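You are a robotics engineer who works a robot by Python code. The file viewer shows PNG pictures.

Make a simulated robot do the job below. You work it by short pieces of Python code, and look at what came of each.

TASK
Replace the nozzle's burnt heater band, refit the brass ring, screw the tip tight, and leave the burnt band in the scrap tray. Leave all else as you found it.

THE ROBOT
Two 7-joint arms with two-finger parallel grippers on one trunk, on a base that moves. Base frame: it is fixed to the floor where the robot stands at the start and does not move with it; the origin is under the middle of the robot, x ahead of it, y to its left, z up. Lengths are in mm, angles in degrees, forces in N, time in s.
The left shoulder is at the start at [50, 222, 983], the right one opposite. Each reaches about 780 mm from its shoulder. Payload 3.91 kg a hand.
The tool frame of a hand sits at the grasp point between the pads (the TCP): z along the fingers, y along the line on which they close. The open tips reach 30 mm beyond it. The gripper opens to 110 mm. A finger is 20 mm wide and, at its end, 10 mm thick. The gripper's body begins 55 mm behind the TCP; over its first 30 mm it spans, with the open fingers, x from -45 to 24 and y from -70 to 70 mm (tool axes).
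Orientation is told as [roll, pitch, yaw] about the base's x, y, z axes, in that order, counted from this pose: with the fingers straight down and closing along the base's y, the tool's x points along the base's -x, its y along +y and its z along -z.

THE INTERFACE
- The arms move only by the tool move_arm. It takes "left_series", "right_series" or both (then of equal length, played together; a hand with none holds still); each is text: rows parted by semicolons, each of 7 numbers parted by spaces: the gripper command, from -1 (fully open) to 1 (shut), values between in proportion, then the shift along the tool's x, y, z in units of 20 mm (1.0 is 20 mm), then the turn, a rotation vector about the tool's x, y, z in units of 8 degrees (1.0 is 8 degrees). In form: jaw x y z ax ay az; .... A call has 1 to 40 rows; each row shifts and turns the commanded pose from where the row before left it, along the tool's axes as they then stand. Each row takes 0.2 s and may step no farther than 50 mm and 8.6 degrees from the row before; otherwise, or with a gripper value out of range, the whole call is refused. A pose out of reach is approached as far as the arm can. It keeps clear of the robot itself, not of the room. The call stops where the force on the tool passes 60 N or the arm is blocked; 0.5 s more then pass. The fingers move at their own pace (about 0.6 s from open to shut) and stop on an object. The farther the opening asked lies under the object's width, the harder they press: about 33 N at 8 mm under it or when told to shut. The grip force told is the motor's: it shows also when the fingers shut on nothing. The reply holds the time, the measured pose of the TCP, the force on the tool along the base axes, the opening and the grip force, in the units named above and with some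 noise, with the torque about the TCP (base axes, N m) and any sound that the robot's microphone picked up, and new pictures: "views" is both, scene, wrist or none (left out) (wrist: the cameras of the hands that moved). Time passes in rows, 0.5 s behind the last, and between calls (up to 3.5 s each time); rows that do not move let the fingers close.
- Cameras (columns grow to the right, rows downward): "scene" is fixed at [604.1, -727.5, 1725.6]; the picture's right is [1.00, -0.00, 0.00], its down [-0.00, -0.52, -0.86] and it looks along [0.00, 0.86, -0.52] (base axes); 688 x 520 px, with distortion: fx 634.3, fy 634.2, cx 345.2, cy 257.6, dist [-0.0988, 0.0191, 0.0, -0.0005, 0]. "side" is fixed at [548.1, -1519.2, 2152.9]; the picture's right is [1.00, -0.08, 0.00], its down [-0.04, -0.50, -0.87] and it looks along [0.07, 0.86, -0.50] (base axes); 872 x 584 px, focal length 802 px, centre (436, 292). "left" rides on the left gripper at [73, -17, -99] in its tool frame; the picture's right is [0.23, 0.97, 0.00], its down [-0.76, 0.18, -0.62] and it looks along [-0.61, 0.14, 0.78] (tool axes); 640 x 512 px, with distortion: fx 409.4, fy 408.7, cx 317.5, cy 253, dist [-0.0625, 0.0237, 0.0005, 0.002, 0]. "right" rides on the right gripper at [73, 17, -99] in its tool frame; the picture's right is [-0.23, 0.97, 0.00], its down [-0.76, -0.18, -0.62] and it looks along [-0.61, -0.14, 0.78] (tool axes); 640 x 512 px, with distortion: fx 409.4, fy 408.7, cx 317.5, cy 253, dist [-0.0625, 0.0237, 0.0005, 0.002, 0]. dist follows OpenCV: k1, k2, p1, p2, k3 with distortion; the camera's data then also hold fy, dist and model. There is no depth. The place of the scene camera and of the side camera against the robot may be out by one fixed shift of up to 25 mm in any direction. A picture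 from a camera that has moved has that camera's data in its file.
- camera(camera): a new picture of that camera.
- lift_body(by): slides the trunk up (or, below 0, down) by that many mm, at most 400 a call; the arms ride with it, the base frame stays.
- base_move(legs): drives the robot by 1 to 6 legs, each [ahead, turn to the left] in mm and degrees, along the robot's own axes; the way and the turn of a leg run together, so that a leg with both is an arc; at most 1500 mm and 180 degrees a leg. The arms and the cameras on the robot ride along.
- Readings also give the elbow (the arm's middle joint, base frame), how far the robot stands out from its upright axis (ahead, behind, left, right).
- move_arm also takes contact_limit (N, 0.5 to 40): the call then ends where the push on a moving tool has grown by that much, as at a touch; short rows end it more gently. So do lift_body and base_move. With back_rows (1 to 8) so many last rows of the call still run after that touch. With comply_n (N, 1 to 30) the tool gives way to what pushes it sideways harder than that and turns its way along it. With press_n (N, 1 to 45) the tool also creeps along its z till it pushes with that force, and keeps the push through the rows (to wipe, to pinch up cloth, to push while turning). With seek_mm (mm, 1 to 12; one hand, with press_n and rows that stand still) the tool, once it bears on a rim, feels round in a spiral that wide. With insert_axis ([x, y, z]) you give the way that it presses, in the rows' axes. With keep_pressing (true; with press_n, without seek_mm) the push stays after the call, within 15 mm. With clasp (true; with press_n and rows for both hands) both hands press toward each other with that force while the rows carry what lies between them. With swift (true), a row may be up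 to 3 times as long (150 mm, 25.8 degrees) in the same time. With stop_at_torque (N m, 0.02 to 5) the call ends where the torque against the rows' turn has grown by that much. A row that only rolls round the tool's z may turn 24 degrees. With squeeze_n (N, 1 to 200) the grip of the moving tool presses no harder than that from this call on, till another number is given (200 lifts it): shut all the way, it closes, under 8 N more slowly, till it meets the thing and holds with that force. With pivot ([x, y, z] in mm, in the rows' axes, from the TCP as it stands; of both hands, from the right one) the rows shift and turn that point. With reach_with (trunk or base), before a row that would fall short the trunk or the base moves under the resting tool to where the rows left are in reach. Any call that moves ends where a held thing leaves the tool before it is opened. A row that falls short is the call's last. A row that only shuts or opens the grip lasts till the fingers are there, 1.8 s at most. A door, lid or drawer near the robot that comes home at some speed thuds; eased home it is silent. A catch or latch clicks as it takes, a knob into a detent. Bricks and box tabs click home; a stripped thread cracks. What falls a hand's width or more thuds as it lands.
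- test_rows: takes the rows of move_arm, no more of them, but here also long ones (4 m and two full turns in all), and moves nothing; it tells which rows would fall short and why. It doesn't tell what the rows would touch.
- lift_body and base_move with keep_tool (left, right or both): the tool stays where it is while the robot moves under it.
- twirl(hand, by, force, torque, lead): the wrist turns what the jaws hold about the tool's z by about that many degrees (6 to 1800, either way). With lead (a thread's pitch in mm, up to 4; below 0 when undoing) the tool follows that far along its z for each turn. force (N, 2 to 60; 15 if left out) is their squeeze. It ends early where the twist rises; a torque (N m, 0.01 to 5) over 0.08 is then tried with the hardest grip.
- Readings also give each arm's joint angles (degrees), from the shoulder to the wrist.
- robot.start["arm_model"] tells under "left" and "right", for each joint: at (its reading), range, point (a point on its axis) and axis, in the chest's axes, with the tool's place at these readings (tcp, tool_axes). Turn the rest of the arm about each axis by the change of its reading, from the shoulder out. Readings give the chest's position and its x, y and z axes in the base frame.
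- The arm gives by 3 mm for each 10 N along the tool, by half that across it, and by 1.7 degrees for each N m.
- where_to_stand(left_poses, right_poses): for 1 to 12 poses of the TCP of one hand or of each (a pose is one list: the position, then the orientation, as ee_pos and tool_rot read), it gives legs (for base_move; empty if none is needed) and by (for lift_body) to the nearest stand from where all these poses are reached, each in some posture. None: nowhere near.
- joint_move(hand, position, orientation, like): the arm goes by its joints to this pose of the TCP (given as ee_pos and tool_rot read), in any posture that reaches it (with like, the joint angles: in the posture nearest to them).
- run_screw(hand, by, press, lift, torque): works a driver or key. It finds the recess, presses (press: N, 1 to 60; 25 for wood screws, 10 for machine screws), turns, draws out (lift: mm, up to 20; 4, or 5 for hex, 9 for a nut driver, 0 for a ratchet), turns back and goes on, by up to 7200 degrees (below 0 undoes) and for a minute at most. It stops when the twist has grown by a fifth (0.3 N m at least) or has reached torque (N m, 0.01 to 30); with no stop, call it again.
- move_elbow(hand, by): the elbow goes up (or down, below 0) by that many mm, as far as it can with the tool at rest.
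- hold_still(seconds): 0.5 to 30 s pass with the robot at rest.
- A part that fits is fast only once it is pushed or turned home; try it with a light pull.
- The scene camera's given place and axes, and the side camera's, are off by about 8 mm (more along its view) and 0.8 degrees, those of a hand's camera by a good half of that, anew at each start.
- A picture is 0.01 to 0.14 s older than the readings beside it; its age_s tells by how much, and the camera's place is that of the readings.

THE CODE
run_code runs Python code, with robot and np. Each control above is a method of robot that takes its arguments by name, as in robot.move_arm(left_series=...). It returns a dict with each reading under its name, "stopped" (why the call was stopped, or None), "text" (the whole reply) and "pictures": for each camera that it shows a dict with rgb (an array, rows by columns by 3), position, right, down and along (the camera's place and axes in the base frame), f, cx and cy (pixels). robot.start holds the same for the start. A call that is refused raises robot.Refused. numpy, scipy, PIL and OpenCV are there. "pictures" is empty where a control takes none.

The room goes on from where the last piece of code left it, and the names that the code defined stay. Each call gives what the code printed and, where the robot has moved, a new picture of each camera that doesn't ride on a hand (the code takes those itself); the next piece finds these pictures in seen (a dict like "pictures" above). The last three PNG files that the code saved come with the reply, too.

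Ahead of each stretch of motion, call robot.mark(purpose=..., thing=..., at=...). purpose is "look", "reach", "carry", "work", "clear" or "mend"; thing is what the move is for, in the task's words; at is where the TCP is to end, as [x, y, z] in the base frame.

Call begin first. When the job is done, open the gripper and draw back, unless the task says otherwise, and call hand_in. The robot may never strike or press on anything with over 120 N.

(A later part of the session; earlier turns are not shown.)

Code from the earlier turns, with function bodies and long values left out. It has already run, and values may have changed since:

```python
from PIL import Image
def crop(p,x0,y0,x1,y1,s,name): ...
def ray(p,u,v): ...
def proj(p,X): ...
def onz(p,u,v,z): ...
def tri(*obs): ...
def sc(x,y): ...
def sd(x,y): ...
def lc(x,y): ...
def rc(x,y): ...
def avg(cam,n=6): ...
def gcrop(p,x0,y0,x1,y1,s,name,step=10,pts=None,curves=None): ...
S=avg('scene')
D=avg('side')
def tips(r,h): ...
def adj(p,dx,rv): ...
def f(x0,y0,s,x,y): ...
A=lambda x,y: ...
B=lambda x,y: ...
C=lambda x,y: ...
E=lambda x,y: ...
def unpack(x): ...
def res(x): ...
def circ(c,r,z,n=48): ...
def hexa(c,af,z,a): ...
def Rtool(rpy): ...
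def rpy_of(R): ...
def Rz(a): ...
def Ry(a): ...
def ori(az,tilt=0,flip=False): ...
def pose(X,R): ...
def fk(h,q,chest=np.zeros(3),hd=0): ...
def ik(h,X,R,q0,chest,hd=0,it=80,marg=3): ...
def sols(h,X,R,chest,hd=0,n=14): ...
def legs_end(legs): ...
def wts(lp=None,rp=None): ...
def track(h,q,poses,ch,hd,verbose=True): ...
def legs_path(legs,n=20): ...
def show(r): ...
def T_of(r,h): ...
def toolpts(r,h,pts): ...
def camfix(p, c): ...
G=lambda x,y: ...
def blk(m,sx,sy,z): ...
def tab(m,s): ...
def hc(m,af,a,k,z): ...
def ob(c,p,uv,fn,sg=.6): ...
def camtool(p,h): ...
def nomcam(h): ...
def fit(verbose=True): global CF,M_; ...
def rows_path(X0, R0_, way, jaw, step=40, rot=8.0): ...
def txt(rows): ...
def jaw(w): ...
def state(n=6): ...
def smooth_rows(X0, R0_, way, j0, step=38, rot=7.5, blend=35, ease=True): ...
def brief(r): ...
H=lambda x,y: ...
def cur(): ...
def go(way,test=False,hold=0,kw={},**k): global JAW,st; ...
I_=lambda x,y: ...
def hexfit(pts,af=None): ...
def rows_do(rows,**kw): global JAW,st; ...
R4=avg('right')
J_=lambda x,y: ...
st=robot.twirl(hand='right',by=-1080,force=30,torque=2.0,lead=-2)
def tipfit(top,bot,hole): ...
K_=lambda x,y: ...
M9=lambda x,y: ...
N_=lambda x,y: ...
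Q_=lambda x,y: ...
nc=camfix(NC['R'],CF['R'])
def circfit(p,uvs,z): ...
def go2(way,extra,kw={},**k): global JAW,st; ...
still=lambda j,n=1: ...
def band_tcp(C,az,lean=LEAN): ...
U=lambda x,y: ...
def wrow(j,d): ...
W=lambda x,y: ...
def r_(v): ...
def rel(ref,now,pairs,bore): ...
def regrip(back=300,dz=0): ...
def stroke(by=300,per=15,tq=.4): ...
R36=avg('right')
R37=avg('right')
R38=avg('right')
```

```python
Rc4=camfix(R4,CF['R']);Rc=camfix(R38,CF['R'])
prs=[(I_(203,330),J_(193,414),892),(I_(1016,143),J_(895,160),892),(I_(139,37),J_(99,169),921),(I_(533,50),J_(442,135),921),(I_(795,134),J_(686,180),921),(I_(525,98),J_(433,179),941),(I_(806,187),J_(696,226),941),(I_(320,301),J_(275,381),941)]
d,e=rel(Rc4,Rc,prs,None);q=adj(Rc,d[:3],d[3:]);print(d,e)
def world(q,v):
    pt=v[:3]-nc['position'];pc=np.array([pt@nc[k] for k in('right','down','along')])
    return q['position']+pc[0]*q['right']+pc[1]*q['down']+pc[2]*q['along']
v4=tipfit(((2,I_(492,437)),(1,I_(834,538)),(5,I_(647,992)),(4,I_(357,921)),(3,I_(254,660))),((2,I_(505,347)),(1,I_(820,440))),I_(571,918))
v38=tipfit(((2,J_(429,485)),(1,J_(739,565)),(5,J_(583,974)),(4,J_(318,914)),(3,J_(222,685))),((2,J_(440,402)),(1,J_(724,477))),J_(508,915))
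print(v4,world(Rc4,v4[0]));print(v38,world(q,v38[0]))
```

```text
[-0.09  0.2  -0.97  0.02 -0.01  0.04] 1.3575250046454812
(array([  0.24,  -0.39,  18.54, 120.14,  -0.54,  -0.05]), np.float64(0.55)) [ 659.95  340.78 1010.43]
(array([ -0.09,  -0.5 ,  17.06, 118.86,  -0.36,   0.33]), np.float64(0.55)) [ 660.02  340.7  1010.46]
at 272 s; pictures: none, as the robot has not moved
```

```python
X,R=cur()
robot.mark(purpose='clear',thing='nozzle tip',at=[645,365,1180])
rows=still(jaw(50))+still(jaw(66))+smooth_rows(X,R,[(X+[0,0,55],R,jaw(95)),([645,365,1180],R,-1)],jaw(66),step=32,blend=25)
print(robot.test_rows(right_series=txt(rows))['text'])
rows_do(rows)
R39=avg('right');crop(R39,0,0,640,512,1.8,'right.png')
S39=avg('scene');D39=avg('side')
a=Image.fromarray(S['rgb']).crop((300,150,580,520)).resize((700,925),Image.BICUBIC);b=Image.fromarray(S39['rgb']).crop((300,150,580,520)).resize((700,925),Image.BICUBIC)
im=Image.new('RGB',(1400,925));im.paste(a,(0,0));im.paste(b,(700,0));im.save('a.png')
a=Image.fromarray(D['rgb']).crop((370,200,650,584)).resize((700,960),Image.BICUBIC);b=Image.fromarray(D39['rgb']).crop((370,200,650,584)).resize((700,960),Image.BICUBIC)
im=Image.new('RGB',(1400,960));im.paste(a,(0,0));im.paste(b,(700,0));im.save('b.png')
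```

```text
every row is in reach
stopped: None | t 274.4 | pos [643.9, 366.9, 1179.5] rot [0.1, 0.0, -8.4] F [-1.0, -0.2, -0.1] M [0.05, -0.04, -0.01] open 108.0 grip 0.1 q [114.7, 20.2, -78.2, 106.2, 118.4, -101.7, 117.5] elbow [716.9, 96.1, 1301.2] chest [330.6, 293.7, 1176.3]
   >> right joints allow a turn about the tool's z of: [90.0, -290.0]
   cur [ 643.39  366.22 1179.39]
at 274 s; pictures: scene, side, right.png, a.png, b.png
```

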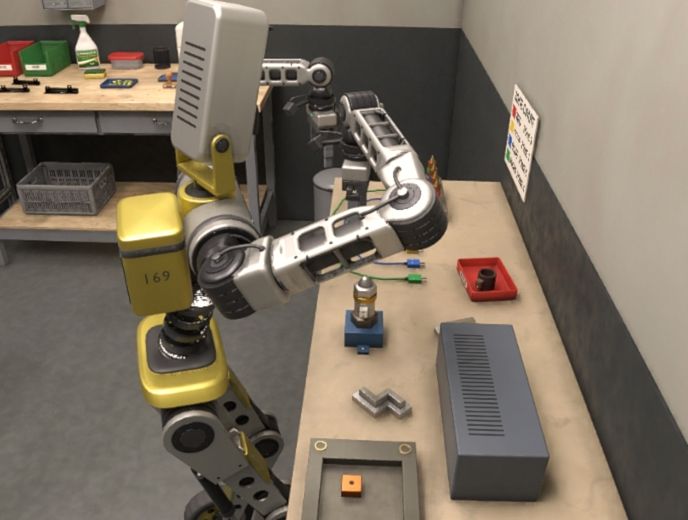

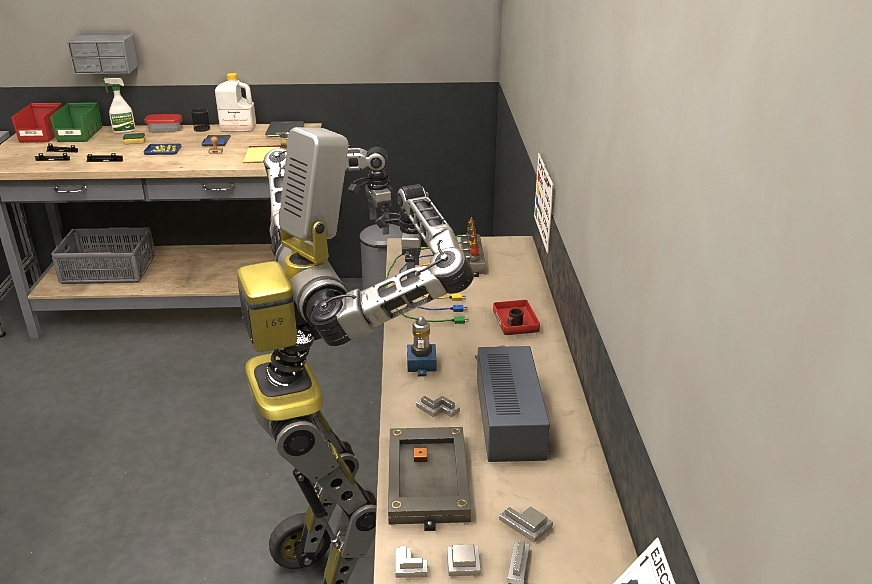

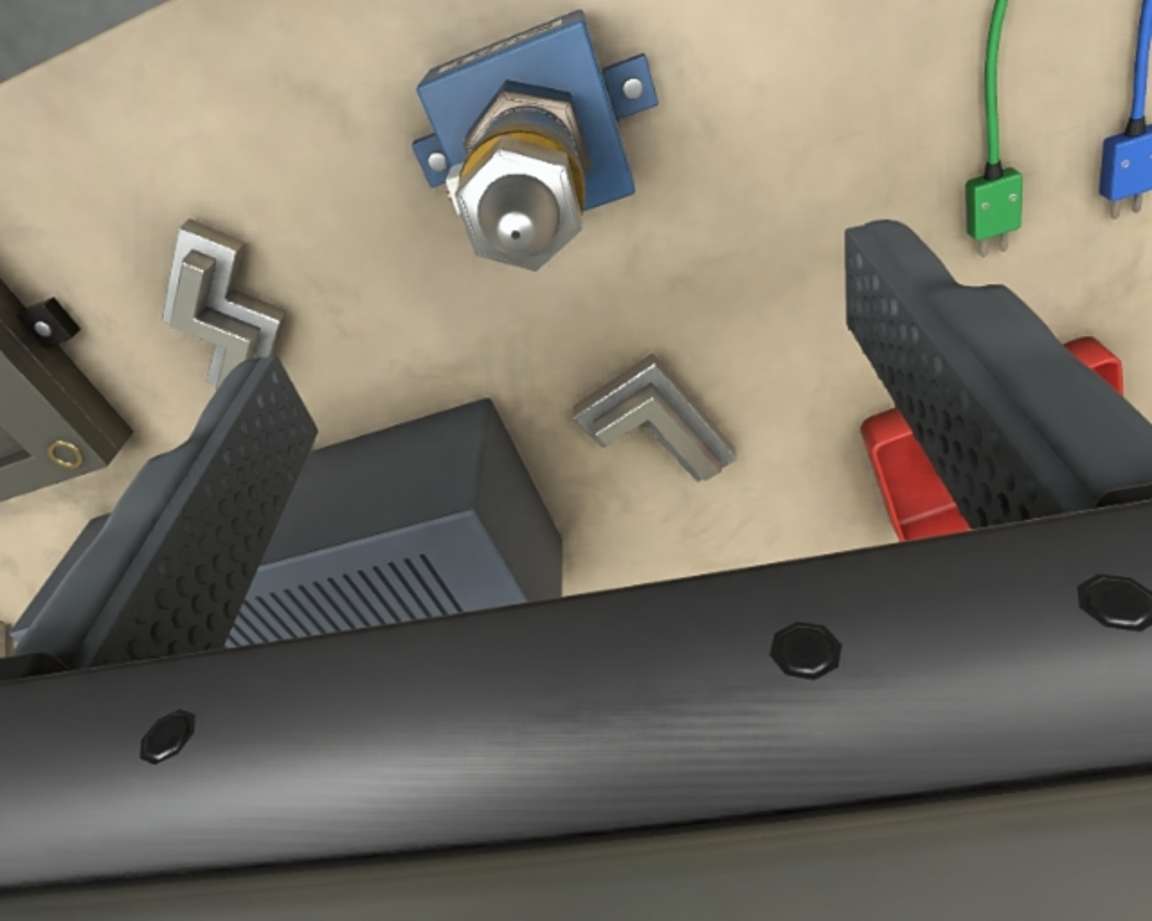

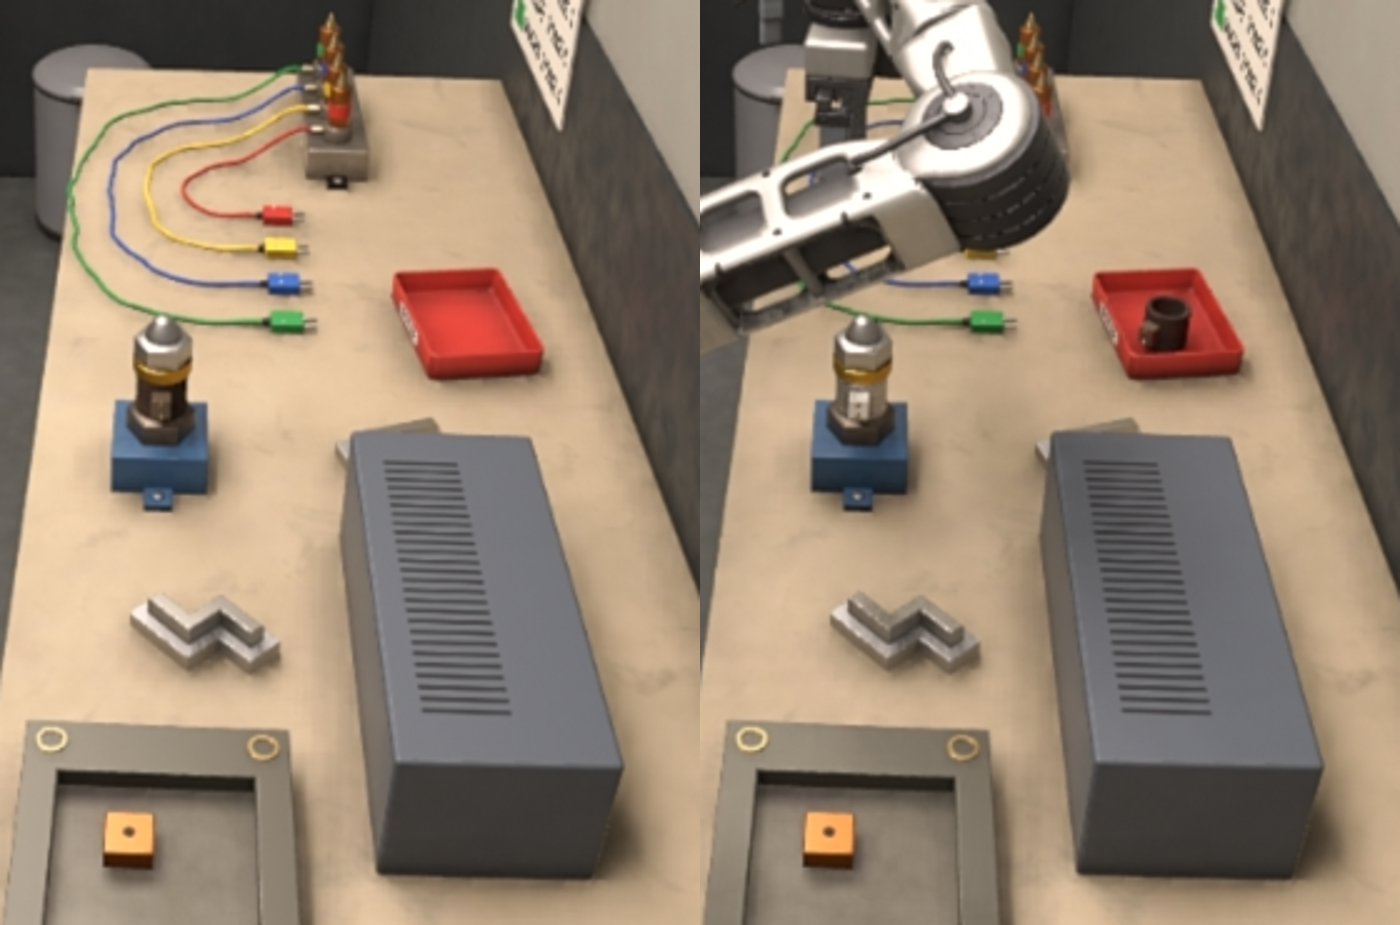

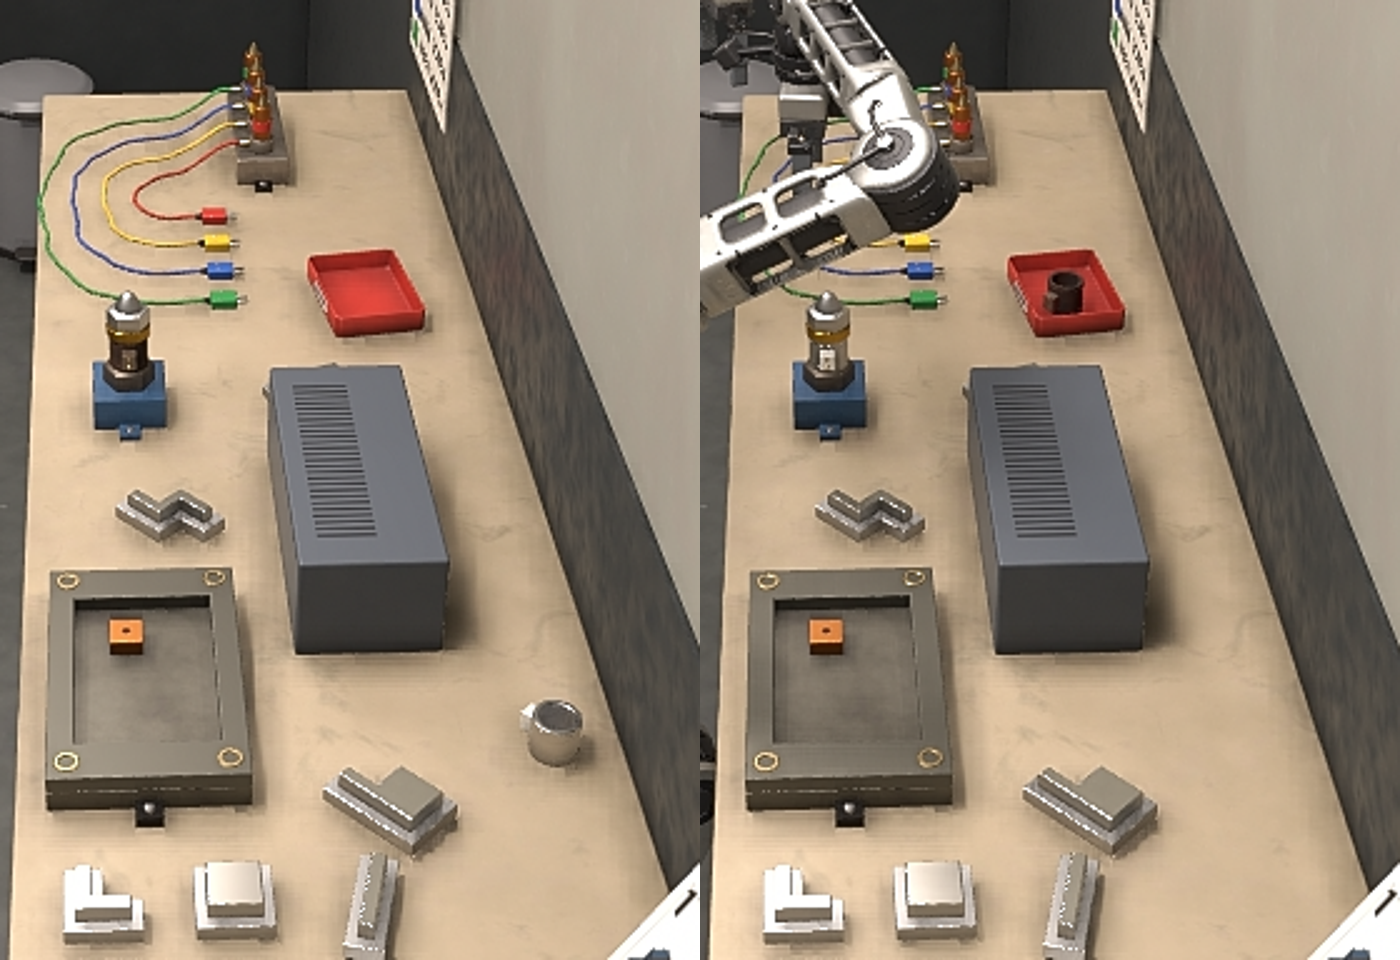

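Request:
hand_in()

```text
Handed in.
```

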